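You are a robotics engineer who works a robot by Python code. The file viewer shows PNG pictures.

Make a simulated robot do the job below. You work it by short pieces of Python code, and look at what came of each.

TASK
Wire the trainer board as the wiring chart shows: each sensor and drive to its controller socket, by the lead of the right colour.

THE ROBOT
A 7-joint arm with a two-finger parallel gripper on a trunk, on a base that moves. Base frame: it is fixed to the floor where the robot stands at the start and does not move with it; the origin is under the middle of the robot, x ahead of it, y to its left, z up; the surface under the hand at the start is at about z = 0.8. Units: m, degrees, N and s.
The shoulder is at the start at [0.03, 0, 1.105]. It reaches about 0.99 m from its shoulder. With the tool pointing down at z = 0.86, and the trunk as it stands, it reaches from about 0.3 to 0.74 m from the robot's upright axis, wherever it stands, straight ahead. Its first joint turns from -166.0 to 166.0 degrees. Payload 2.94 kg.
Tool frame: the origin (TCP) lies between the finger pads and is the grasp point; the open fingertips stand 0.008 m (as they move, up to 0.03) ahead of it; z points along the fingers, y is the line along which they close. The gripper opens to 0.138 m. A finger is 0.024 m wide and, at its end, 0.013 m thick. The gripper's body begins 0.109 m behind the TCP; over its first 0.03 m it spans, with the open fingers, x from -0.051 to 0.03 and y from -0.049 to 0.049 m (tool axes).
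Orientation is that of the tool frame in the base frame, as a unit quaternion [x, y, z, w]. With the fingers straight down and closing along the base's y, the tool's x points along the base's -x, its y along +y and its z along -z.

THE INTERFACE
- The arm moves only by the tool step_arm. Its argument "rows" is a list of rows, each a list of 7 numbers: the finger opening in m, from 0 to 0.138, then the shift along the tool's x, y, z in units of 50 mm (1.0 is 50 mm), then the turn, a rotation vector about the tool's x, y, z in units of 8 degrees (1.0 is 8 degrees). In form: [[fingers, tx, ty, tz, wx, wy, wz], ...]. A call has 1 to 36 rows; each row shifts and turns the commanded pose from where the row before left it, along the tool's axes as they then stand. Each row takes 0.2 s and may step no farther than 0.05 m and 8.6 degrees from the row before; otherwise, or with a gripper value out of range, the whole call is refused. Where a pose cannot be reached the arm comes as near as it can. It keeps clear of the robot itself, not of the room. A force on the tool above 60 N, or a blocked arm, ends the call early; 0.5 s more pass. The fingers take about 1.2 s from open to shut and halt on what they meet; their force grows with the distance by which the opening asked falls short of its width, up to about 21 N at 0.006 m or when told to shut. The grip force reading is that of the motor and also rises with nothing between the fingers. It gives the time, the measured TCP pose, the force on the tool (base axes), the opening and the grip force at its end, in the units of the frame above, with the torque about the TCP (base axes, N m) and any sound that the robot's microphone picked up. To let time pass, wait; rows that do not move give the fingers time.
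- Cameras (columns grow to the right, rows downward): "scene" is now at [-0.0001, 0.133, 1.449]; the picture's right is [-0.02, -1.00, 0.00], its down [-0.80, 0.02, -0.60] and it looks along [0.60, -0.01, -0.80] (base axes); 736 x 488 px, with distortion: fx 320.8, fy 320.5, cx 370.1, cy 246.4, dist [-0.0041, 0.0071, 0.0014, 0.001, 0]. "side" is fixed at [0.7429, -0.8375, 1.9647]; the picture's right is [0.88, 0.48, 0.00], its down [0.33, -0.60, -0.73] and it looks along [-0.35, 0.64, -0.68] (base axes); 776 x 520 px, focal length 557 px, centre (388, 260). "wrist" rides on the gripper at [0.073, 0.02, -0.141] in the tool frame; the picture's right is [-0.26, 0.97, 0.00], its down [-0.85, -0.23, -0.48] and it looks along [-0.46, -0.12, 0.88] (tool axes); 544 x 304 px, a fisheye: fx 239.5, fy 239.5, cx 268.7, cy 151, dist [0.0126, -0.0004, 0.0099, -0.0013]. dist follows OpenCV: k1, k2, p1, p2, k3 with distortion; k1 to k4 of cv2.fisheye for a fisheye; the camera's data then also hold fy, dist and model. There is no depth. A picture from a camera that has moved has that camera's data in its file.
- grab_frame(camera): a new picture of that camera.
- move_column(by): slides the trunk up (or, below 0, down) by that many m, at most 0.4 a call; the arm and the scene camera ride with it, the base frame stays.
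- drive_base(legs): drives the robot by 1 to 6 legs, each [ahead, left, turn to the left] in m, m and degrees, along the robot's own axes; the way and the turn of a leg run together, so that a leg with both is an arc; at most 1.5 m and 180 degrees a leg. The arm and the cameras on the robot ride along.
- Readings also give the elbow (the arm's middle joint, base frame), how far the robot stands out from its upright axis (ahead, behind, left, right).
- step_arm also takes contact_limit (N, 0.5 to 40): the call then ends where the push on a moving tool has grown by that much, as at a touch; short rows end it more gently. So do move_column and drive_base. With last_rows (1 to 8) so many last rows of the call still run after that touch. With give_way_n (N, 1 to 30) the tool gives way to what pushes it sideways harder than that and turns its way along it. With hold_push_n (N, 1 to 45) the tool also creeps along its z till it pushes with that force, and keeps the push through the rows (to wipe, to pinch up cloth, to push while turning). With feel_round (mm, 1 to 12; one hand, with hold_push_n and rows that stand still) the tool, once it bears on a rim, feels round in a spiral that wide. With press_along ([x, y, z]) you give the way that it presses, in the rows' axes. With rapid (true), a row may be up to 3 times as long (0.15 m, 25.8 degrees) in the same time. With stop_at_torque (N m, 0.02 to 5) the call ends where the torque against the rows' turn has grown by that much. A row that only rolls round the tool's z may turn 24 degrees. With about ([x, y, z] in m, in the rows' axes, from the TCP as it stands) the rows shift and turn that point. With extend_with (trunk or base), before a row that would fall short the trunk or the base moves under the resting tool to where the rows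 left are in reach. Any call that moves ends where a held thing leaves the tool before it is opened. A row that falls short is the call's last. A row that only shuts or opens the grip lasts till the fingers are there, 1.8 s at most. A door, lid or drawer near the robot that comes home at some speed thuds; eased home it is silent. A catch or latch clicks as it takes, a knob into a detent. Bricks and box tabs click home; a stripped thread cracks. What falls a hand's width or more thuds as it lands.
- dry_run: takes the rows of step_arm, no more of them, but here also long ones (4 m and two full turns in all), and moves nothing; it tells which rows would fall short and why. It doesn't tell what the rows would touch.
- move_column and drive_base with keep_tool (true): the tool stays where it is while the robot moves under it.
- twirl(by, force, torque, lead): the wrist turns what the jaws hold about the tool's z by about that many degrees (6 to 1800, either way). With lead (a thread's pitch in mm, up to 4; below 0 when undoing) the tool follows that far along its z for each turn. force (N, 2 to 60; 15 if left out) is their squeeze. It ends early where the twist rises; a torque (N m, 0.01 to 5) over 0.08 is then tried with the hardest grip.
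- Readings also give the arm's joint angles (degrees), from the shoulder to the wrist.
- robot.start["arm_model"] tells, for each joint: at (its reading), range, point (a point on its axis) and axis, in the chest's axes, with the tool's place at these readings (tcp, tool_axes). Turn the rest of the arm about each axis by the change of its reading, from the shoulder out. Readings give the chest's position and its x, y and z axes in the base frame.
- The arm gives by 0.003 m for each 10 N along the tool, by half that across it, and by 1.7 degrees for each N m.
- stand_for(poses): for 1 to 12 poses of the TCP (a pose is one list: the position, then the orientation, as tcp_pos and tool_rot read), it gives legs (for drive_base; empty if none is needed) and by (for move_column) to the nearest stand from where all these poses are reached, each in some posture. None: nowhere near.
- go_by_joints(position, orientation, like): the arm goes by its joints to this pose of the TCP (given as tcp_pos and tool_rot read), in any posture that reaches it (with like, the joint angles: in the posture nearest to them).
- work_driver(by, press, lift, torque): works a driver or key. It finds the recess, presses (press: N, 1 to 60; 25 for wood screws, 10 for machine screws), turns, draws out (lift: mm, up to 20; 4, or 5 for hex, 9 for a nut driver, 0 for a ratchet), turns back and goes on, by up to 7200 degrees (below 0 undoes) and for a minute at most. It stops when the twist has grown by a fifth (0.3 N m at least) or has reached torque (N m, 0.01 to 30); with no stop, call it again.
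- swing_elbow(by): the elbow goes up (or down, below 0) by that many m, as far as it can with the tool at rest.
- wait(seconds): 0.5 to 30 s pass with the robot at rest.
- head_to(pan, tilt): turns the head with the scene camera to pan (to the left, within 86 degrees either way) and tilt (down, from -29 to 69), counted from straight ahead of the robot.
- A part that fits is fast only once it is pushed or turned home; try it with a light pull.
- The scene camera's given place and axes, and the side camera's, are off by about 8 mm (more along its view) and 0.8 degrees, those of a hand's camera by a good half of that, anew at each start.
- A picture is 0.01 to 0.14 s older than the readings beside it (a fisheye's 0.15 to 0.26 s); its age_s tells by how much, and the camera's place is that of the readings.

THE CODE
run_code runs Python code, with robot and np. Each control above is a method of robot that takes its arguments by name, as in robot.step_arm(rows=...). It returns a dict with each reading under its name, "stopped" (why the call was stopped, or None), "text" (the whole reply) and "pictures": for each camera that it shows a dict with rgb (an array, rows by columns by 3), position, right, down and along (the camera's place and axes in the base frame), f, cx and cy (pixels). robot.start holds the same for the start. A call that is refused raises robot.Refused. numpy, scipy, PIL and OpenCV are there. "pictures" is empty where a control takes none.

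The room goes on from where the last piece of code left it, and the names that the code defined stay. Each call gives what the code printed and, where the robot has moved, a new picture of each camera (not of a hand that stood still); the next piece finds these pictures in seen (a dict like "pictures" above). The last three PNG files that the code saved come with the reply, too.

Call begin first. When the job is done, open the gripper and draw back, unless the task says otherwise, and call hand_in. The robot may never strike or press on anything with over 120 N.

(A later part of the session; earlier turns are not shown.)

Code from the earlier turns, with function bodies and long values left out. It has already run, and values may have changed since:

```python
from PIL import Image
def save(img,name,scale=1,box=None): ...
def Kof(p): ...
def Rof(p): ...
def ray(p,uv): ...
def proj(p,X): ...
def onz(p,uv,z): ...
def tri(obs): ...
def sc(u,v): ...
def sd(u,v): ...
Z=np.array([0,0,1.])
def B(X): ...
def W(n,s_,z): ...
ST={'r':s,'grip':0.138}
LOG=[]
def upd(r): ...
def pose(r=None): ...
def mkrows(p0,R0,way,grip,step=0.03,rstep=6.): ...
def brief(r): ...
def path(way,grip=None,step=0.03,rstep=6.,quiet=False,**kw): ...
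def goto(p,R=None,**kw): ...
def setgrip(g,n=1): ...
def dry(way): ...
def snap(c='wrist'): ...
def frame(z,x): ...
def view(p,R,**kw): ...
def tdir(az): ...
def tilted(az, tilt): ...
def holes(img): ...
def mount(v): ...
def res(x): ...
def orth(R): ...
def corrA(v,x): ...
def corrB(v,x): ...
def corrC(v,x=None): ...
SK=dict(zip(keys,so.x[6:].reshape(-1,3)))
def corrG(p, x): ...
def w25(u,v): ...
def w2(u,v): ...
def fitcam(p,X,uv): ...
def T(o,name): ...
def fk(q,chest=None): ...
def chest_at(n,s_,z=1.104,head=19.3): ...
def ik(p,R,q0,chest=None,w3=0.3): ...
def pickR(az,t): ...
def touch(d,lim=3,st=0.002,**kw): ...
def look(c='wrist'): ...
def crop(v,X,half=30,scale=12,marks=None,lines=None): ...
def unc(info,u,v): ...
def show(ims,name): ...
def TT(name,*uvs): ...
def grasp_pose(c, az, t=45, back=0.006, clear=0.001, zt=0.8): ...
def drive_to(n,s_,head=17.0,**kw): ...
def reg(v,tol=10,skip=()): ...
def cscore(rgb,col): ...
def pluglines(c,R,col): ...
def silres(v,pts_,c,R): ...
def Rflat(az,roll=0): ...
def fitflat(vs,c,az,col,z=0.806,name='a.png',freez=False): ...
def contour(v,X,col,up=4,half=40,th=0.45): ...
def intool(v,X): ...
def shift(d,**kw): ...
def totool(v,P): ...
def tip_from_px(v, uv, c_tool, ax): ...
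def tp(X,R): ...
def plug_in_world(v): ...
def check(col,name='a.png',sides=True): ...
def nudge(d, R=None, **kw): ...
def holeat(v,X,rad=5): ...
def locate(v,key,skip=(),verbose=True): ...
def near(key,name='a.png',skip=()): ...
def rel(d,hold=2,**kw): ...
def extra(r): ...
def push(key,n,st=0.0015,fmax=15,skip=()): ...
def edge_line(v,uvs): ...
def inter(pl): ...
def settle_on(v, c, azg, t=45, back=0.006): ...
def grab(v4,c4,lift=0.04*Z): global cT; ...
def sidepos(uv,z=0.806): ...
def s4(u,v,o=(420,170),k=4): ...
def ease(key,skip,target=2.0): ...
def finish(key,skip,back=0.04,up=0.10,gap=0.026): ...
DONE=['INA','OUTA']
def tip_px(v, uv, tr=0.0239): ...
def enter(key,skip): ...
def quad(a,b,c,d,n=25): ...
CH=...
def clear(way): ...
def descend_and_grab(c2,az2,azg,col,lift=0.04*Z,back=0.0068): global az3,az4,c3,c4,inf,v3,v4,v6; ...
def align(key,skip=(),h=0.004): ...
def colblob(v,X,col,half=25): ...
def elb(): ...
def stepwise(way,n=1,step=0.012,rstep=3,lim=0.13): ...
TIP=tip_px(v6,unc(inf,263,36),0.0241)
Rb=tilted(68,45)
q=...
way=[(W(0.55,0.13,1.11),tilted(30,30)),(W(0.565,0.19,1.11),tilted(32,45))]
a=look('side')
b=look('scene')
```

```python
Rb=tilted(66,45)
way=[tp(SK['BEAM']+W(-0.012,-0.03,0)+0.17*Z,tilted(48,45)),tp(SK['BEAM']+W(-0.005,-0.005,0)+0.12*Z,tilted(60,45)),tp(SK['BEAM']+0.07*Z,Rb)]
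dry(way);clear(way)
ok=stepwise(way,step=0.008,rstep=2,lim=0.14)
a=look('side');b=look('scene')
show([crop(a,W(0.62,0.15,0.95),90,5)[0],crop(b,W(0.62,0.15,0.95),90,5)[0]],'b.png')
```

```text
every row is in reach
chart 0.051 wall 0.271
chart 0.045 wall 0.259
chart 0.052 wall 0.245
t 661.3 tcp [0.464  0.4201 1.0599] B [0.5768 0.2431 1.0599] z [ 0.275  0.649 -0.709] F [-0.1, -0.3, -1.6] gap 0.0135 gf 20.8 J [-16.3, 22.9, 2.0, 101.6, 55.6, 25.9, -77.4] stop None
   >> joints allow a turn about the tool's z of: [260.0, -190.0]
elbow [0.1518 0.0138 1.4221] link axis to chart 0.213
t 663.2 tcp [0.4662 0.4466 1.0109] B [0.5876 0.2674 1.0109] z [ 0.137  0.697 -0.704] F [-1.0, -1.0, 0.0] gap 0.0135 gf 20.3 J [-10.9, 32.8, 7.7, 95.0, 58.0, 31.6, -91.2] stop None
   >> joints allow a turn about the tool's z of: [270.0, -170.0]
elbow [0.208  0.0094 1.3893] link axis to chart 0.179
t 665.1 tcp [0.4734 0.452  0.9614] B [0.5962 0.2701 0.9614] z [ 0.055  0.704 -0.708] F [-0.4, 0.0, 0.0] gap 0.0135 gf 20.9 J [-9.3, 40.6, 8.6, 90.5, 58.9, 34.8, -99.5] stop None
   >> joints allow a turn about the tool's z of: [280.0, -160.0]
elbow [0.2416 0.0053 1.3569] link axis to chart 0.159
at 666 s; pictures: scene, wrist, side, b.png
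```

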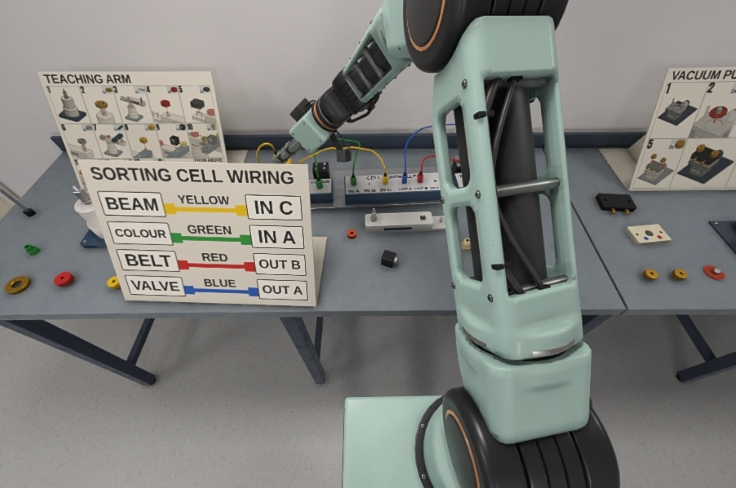

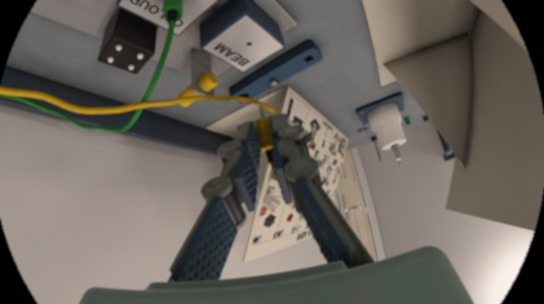

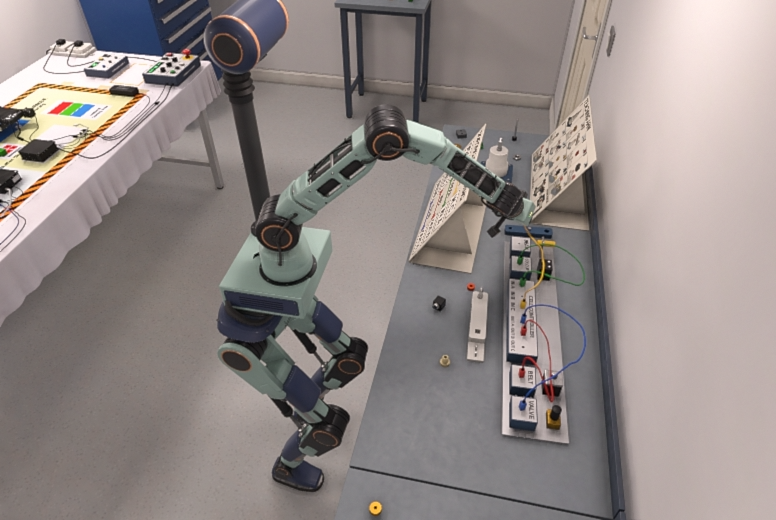

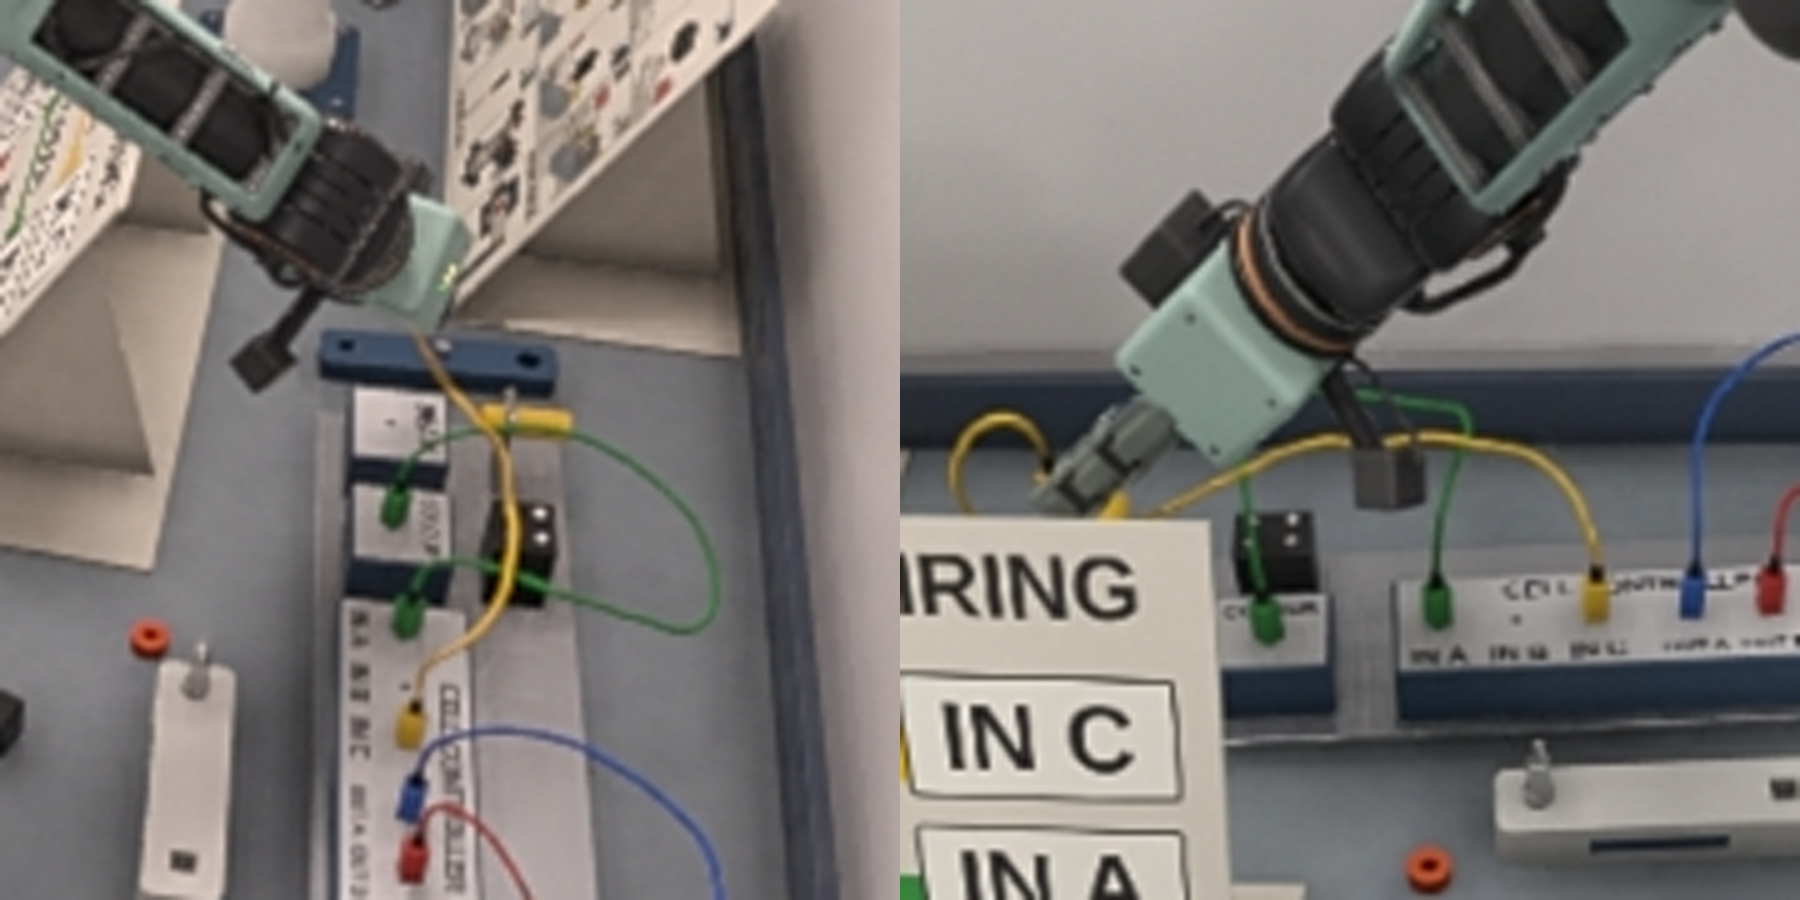

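```python
ok=stepwise([tp(SK['BEAM']+0.035*Z,Rb)],step=0.005,rstep=2,lim=0.125)
v=look();X,d=locate(v,'BEAM',DONE);tip=totool(v,TIP)
show([crop(v,tip+d*0.5,70,7)[0],crop(v,tip+d*0.5,70,7,marks=[tip,X,tip+d[2]*Z])[0]],'a.png')
a=look('side');b=look('scene')
show([crop(a,W(0.62,0.2,0.92),70,7)[0],crop(b,W(0.62,0.2,0.92),70,7)[0]],'b.png')
```

```text
t 668.2 tcp [0.4711 0.4528 0.9271] B [0.5943 0.2716 0.9271] z [ 0.055  0.704 -0.708] F [-0.6, -0.1, -0.2] gap 0.0135 gf 20.9 J [-7.6, 44.0, 11.1, 91.3, 61.4, 31.7, -104.5] stop None
   >> joints allow a turn about the tool's z of: [280.0, -160.0]
elbow [0.2604 0.0054 1.3389] link axis to chart 0.141
seen ['BEAM'] off [-0.6 -0.2 -0.8] socket-tip mm [ -0.1  -1.6 -35.8] res 0.03
at 670 s; pictures: scene, wrist, side, a.png, b.png
```

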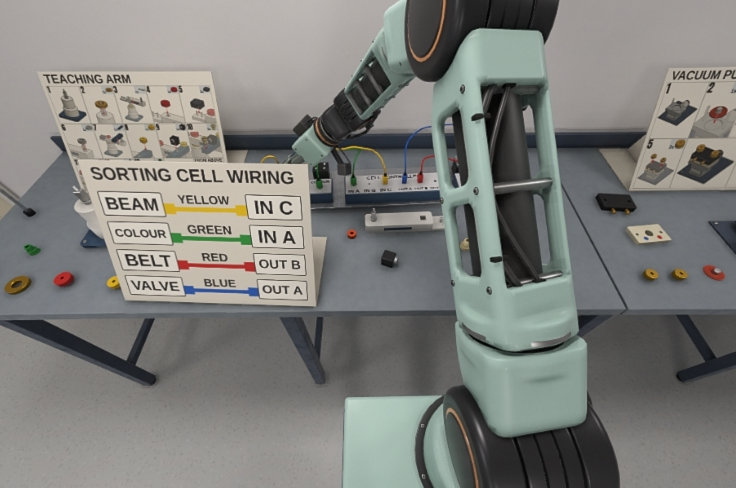

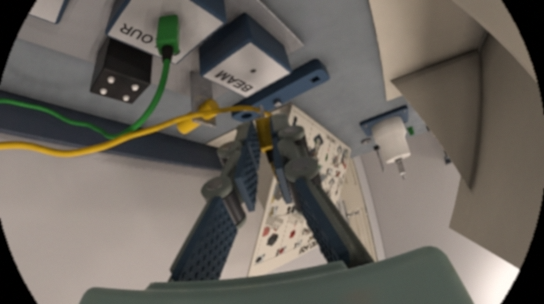

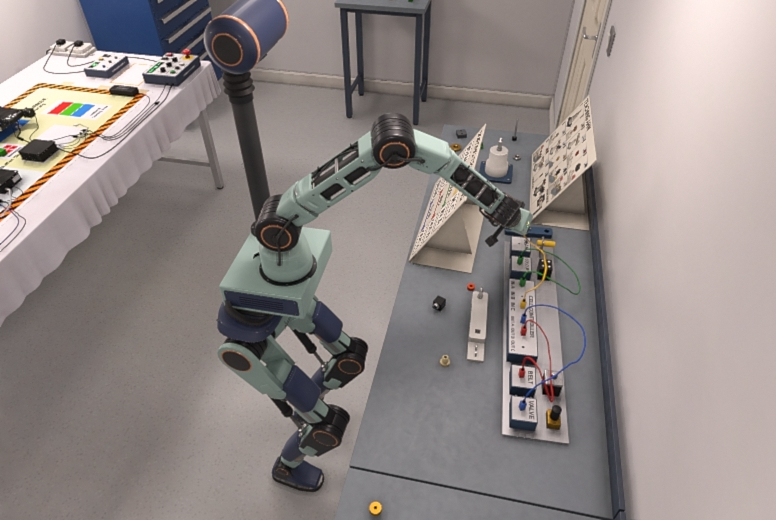

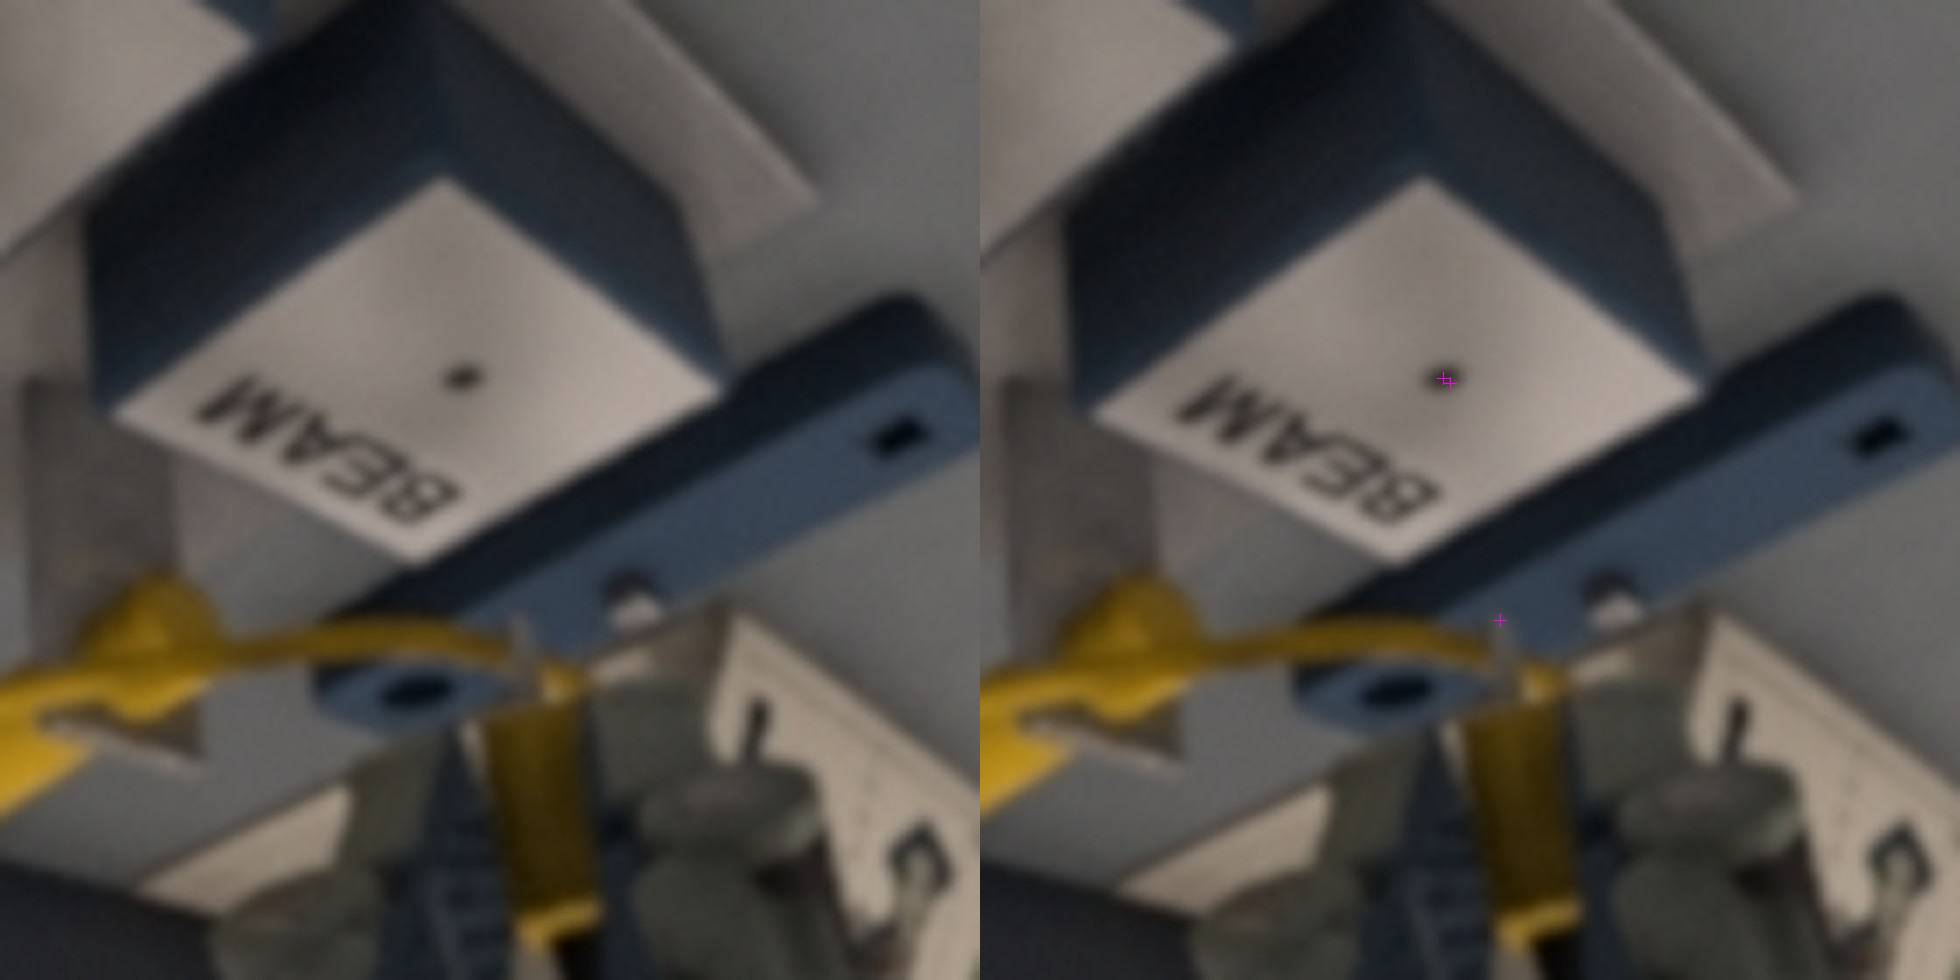

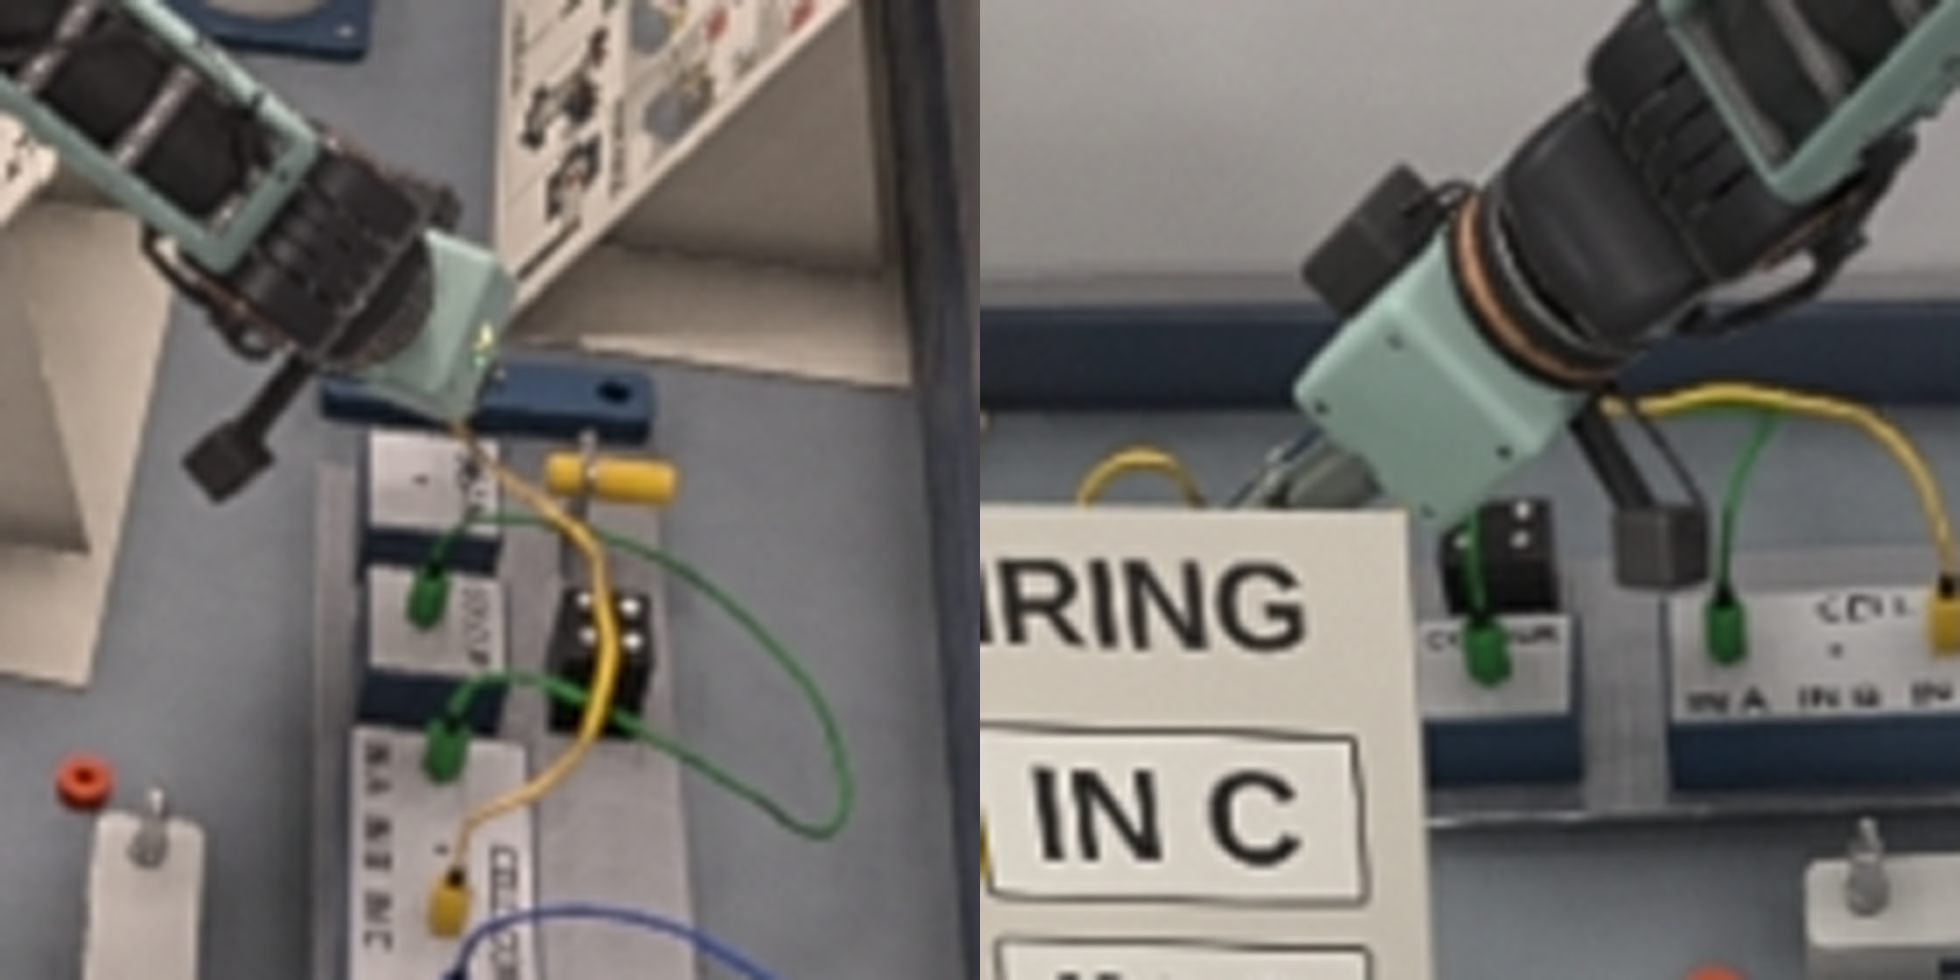

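```python
vB35=v
r=nudge(d+0.012*Z,step=0.004,contact_limit=3);elb()
v,X,d=near('BEAM',skip=DONE)
tip=totool(v,TIP)
show([crop(v,tip,60,10)[0]],'b.png')
```

```text
t 671.5 tcp [0.4726 0.4517 0.9017] B [0.5953 0.2701 0.9017] z [ 0.055  0.704 -0.708] F [0.3, -0.5, 0.1] gap 0.0135 gf 21.4 J [-6.1, 46.7, 12.9, 91.5, 63.1, 29.9, -108.4] stop None
   >> joints allow a turn about the tool's z of: [280.0, -160.0]
elbow [ 0.2728 -0.0027  1.3289] link axis to chart 0.134
seen ['BEAM'] off [-1.   0.2 -0.5] socket-tip mm [  0.2   1.8 -12. ] res 0.04
mean F [0.49, -0.05, 0.13]
at 672 s; pictures: scene, wrist, side, a.png, b.png
```

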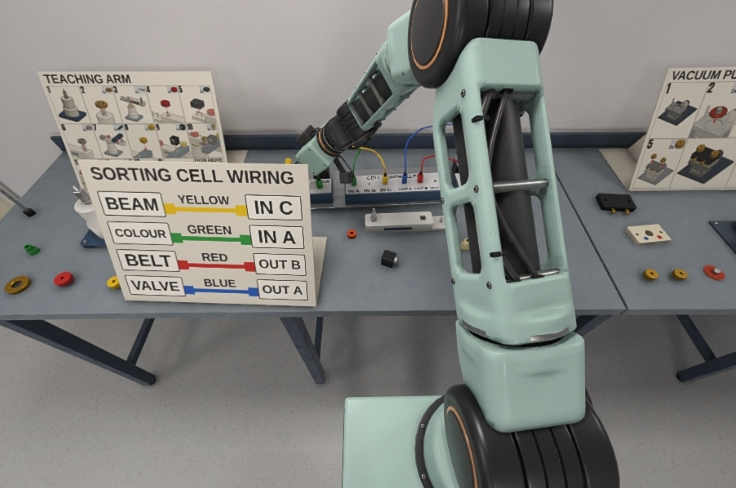

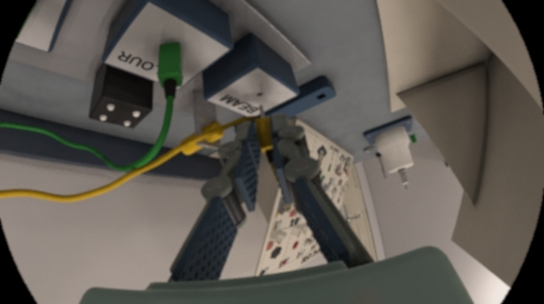

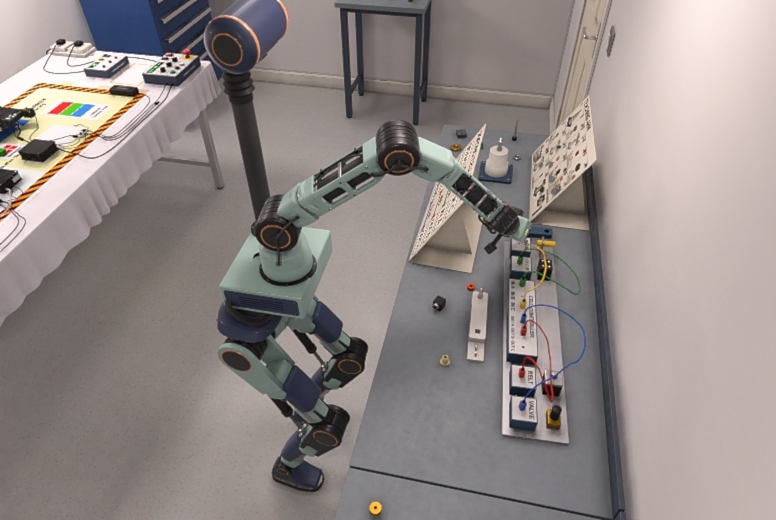

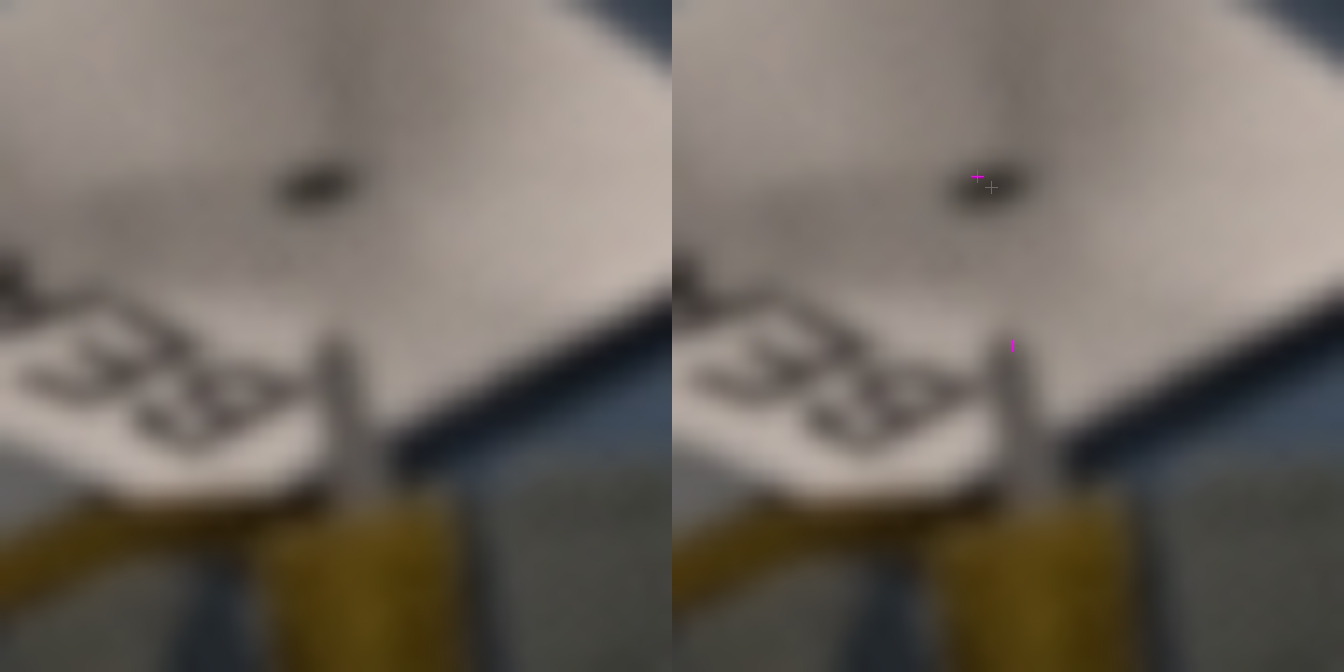

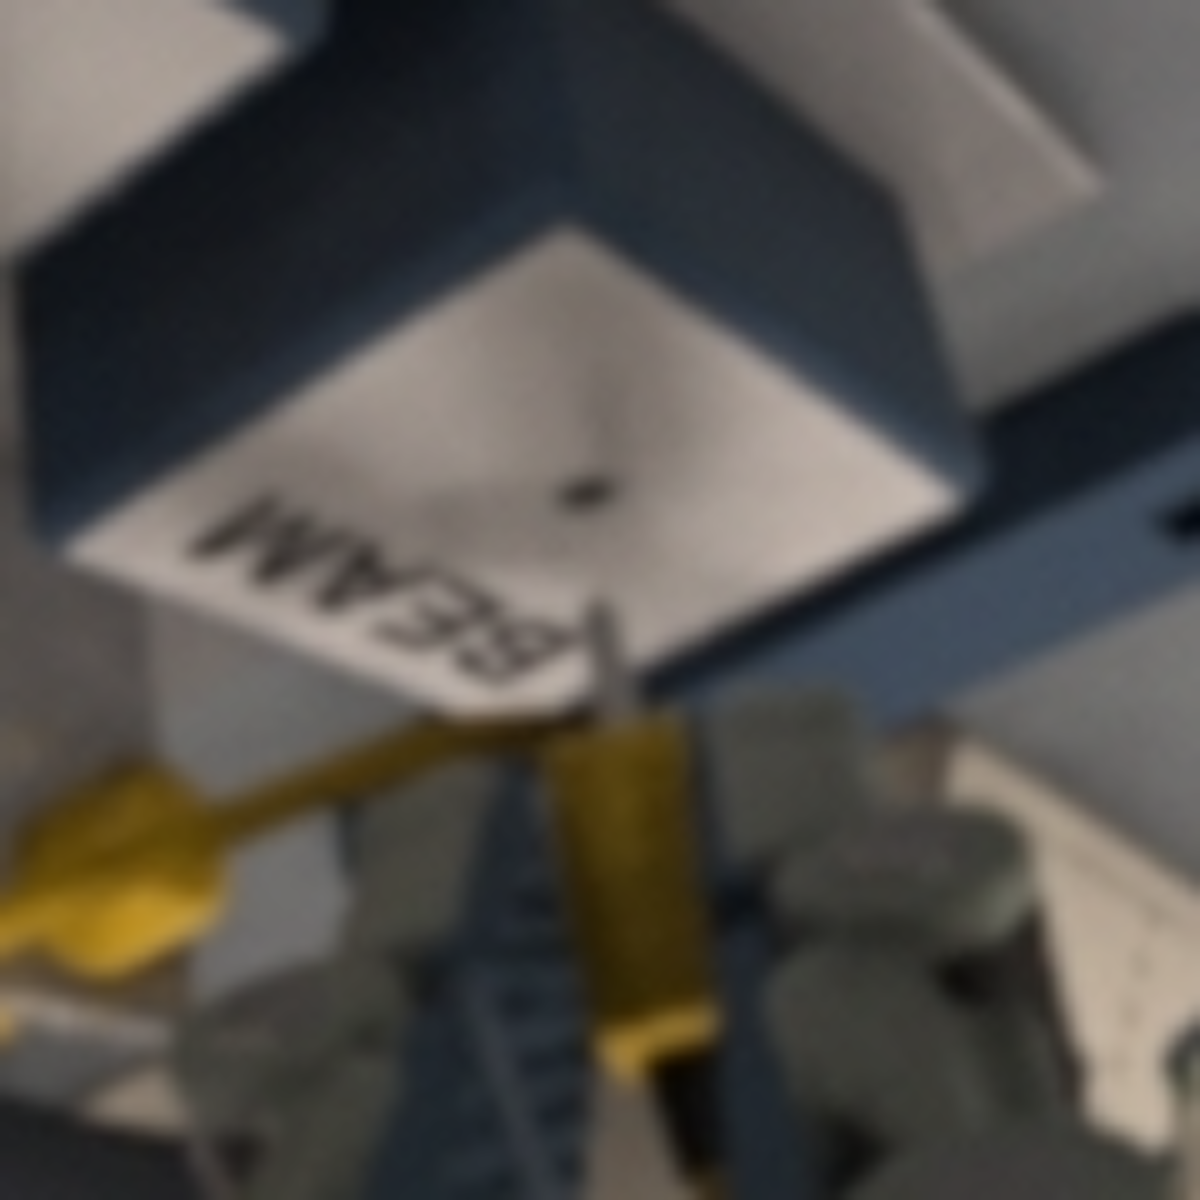

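```python
_,i14=crop(v,totool(v,TIP),24,14); TIP=tip_px(v,unc(i14,336,342),0.0241);print(TIP)
v,X,d=align('BEAM',DONE);elb()
```

```text
[ 0.0153 -0.0001  0.0494]
seen ['BEAM'] off [-1.1  0.2 -0.7] socket-tip mm [ -0.    1.8 -12. ] res 0.04
seen ['BEAM'] off [-0.4 -0.1 -0.6] socket-tip mm [-0.1 -0.1 -5. ] res 0.02
[-6.0, 47.5, 13.4, 91.3, 63.6, 29.1, -109.1] [ 0.2757 -0.0016  1.3235]
elbow [ 0.2757 -0.0016  1.3235] link axis to chart 0.131
at 674 s; pictures: scene, wrist, side, a.png
```

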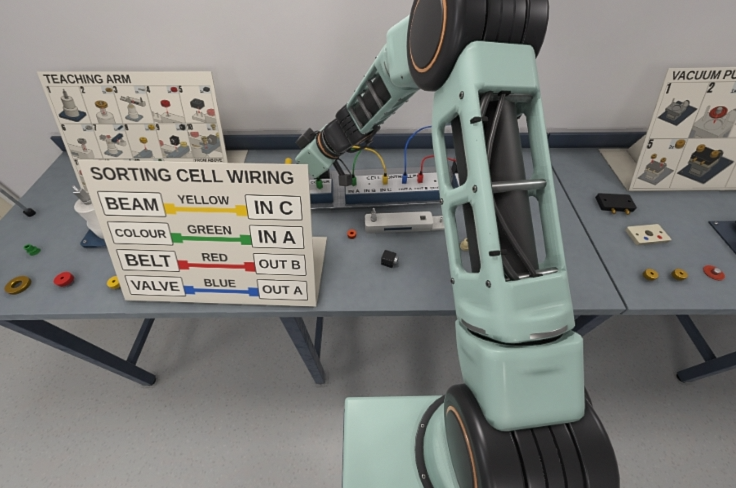

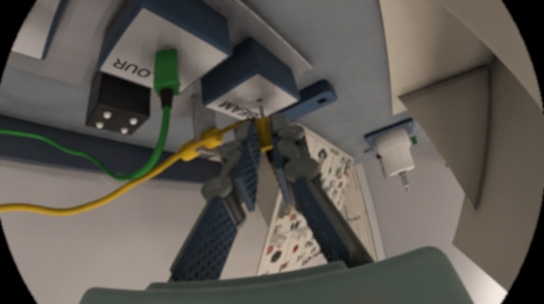

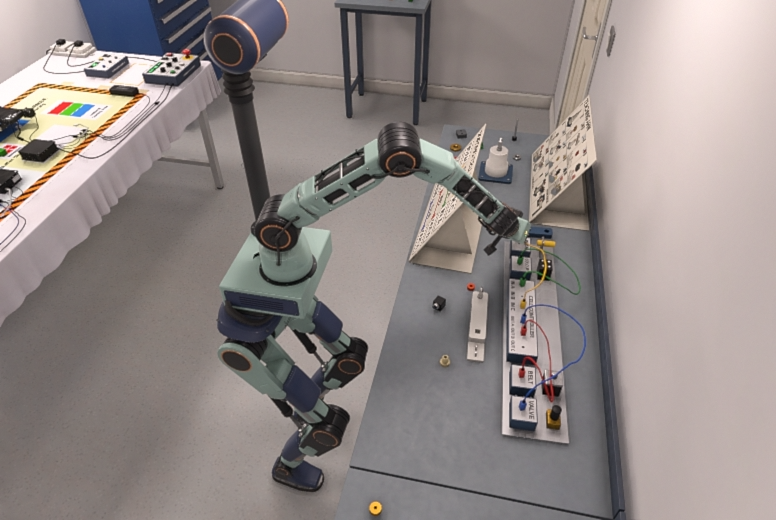

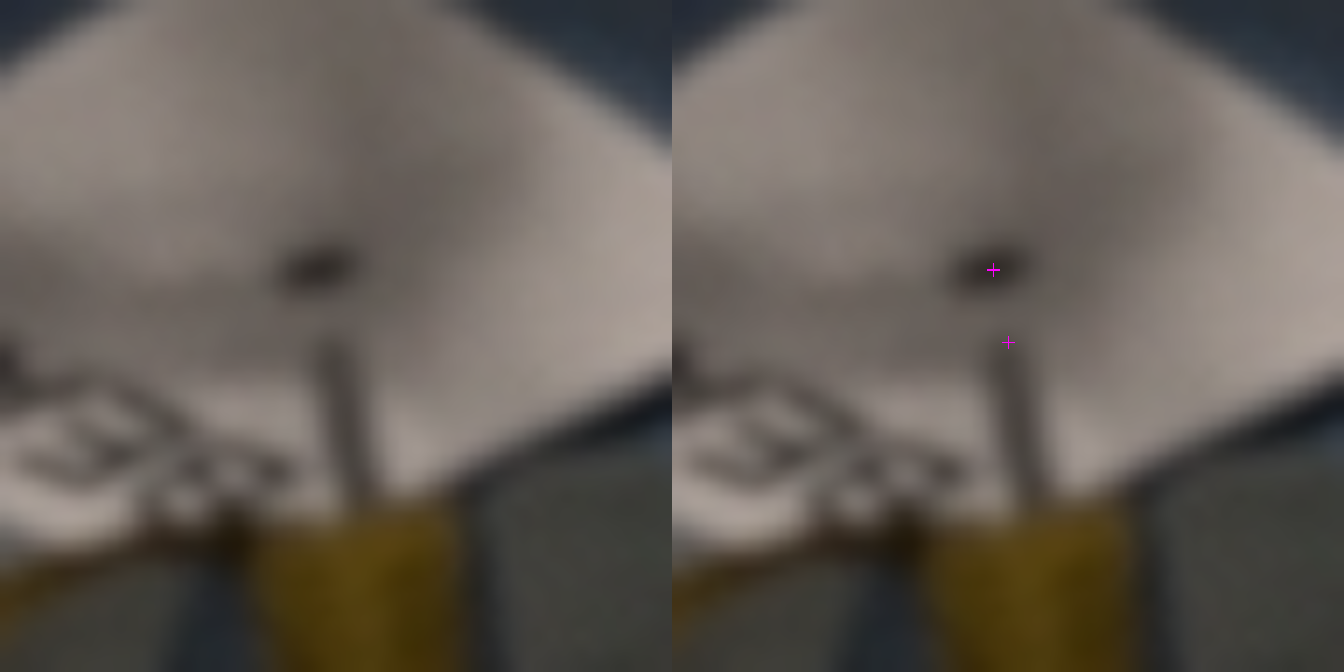

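```python
SK0=dict(SK);SK['BEAM']=X.copy()
import warnings;warnings.simplefilter('ignore')
v=enter('BEAM',DONE);elb()
```

```text
t 675.7 tcp [0.4724 0.4527 0.89  ] B [0.5955 0.2711 0.89  ] z [ 0.053  0.705 -0.707] F [-0.2, -0.5, 2.3] gap 0.0135 gf 20.6 J [-5.7, 48.4, 13.8, 91.1, 63.9, 28.7, -110.0] stop None
   >> joints allow a turn about the tool's z of: [290.0, -160.0]
depth [ 0.9 -0.5  3.1] F [-0.8 -0.2  1.9] z 0.8875 
seen [] off [0. 0. 0.] socket-tip mm [ 0.9 -0.5  3.1] res nan
depth [ 0.5 -0.4  3. ] F [-0.6  0.4  3.1] z 0.8869 
depth [ 0.5 -0.4  3.3] F [-0.4  0.4  3.3] z 0.8866 
depth [ 1.  -0.1  6.5] F [-0.8 -0.6  2.6] z 0.8836 
depth [ 0.2 -1.1  7.6] F [-0.9 -1.3  3.7] z 0.8831 
depth [ 1.  -1.6  7.7] F [-0.9 -1.4  4.5] z 0.8833 
depth [ 1.8 -0.3  7.3] F [-0.8  0.2  6.2] z 0.8828 
depth [1.1 0.2 9.5] F [-1.2  0.   7.4] z 0.8806 
depth [ 0.3 -0.8  8.8] F [-0.6 -1.6  9.1] z 0.8814 
depth [ 0.8 -1.6  9. ] F [ 0.3 -1.3 10.1] z 0.881 
depth [ 0.5 -0.   8.7] F [-0.  -0.9 12.6] z 0.882 
depth [ 1.2 -0.8 10. ] F [-0.6 -0.4 13.5] z 0.88 
depth [ 1.2 -0.  10.3] F [-2.5 -1.2 15.7] z 0.8796 
[-4.6, 49.9, 14.9, 91.5, 66.9, 28.0, -114.5] [ 0.2818 -0.0056  1.3079]
elbow [ 0.2818 -0.0056  1.3079] link axis to chart 0.128
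at 690 s; pictures: scene, wrist, side, b.png
```

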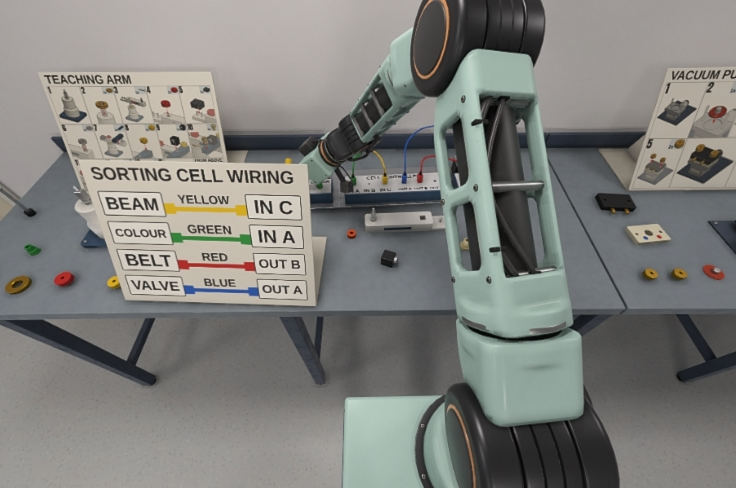

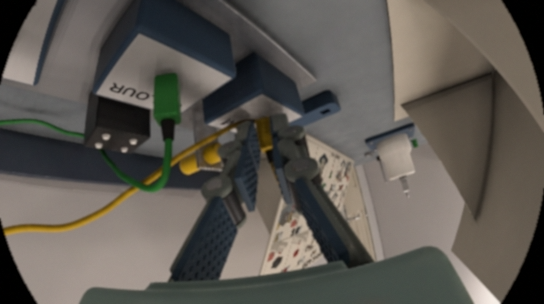

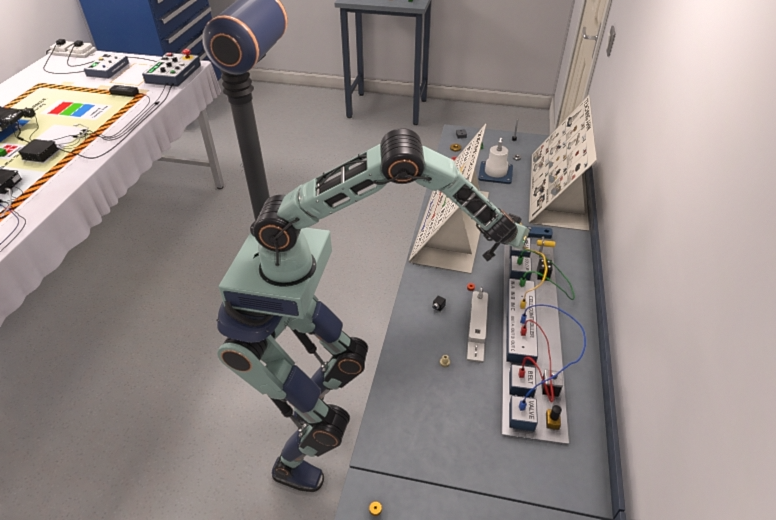

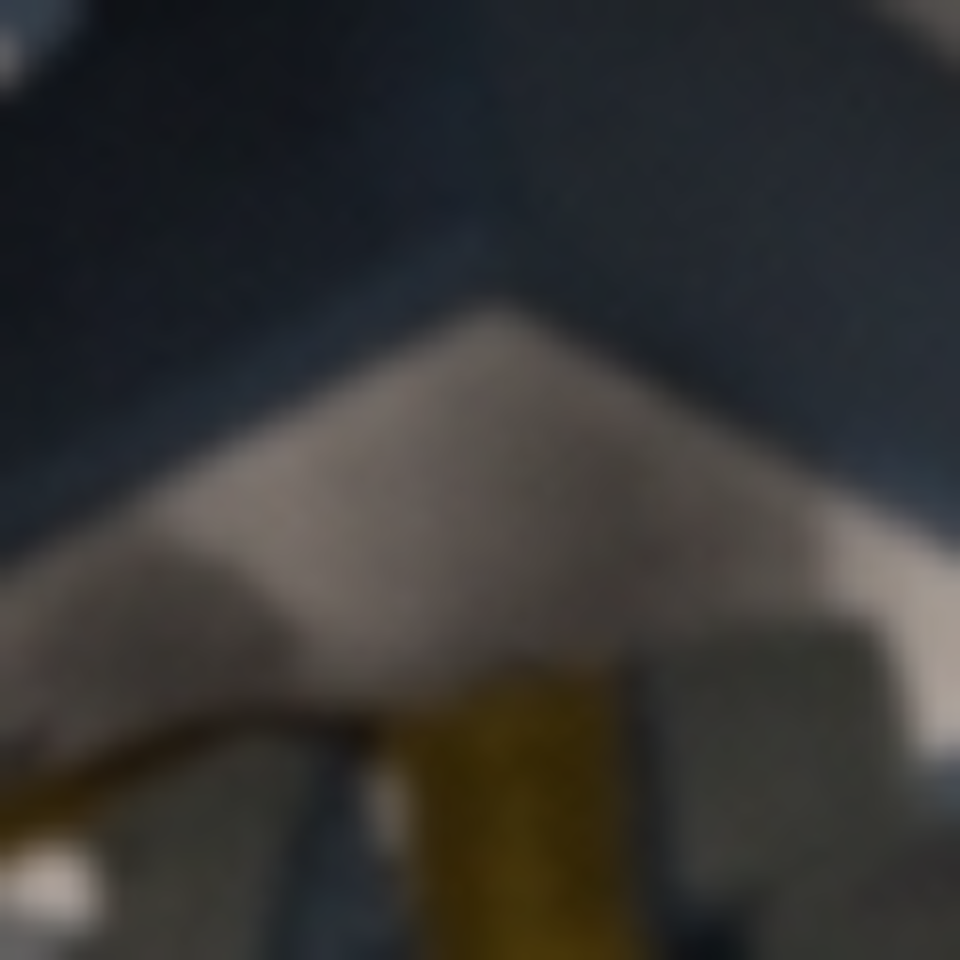

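```python
vP=v
ws=[corrC(p) for c,p in LOG[-20:] if c=='wrist']
print(len(ws),[round(w['tcp'][0][2],4) for w in ws])
def enh(im,g=2.2):
    return np.clip(255*(im/255.)**(1/g)*1.25-50,0,255).astype(np.uint8)
sel=ws[-14:]
ims=[enh(crop(w,totool(w,TIP),24,8)[0],1.6) for w in sel]
while len(ims)%5: ims.append(ims[-1]*0)
Image.fromarray(np.vstack([np.hstack(ims[i:i+5]) for i in range(0,len(ims),5)])).save('a.png')
i1,inf1=crop(sel[0],totool(sel[0],TIP),60,8);i2,inf2=crop(vP,totool(vP,TIP),60,8);print(inf1,inf2)
show([enh(i1,1.5),enh(i2,1.5)],'b.png')
print(ST['r']['wrist_torque'],ST['r']['mean force'])
```

```text
17 [np.float64(0.9271), np.float64(0.902), np.float64(0.9021), np.float64(0.8956), np.float64(0.8875), np.float64(0.8869), np.float64(0.8866), np.float64(0.8836), np.float64(0.8831), np.float64(0.8833), np.float64(0.8828), np.float64(0.8806), np.float64(0.8814), np.float64(0.881), np.float64(0.882), np.float64(0.88), np.float64(0.8796)]
(201, 45, 8) (201, 45, 8)
[0.32, 0.0, 0.03] [-1.97, -1.91, 15.73]
at 690 s; pictures: a.png, b.png
```

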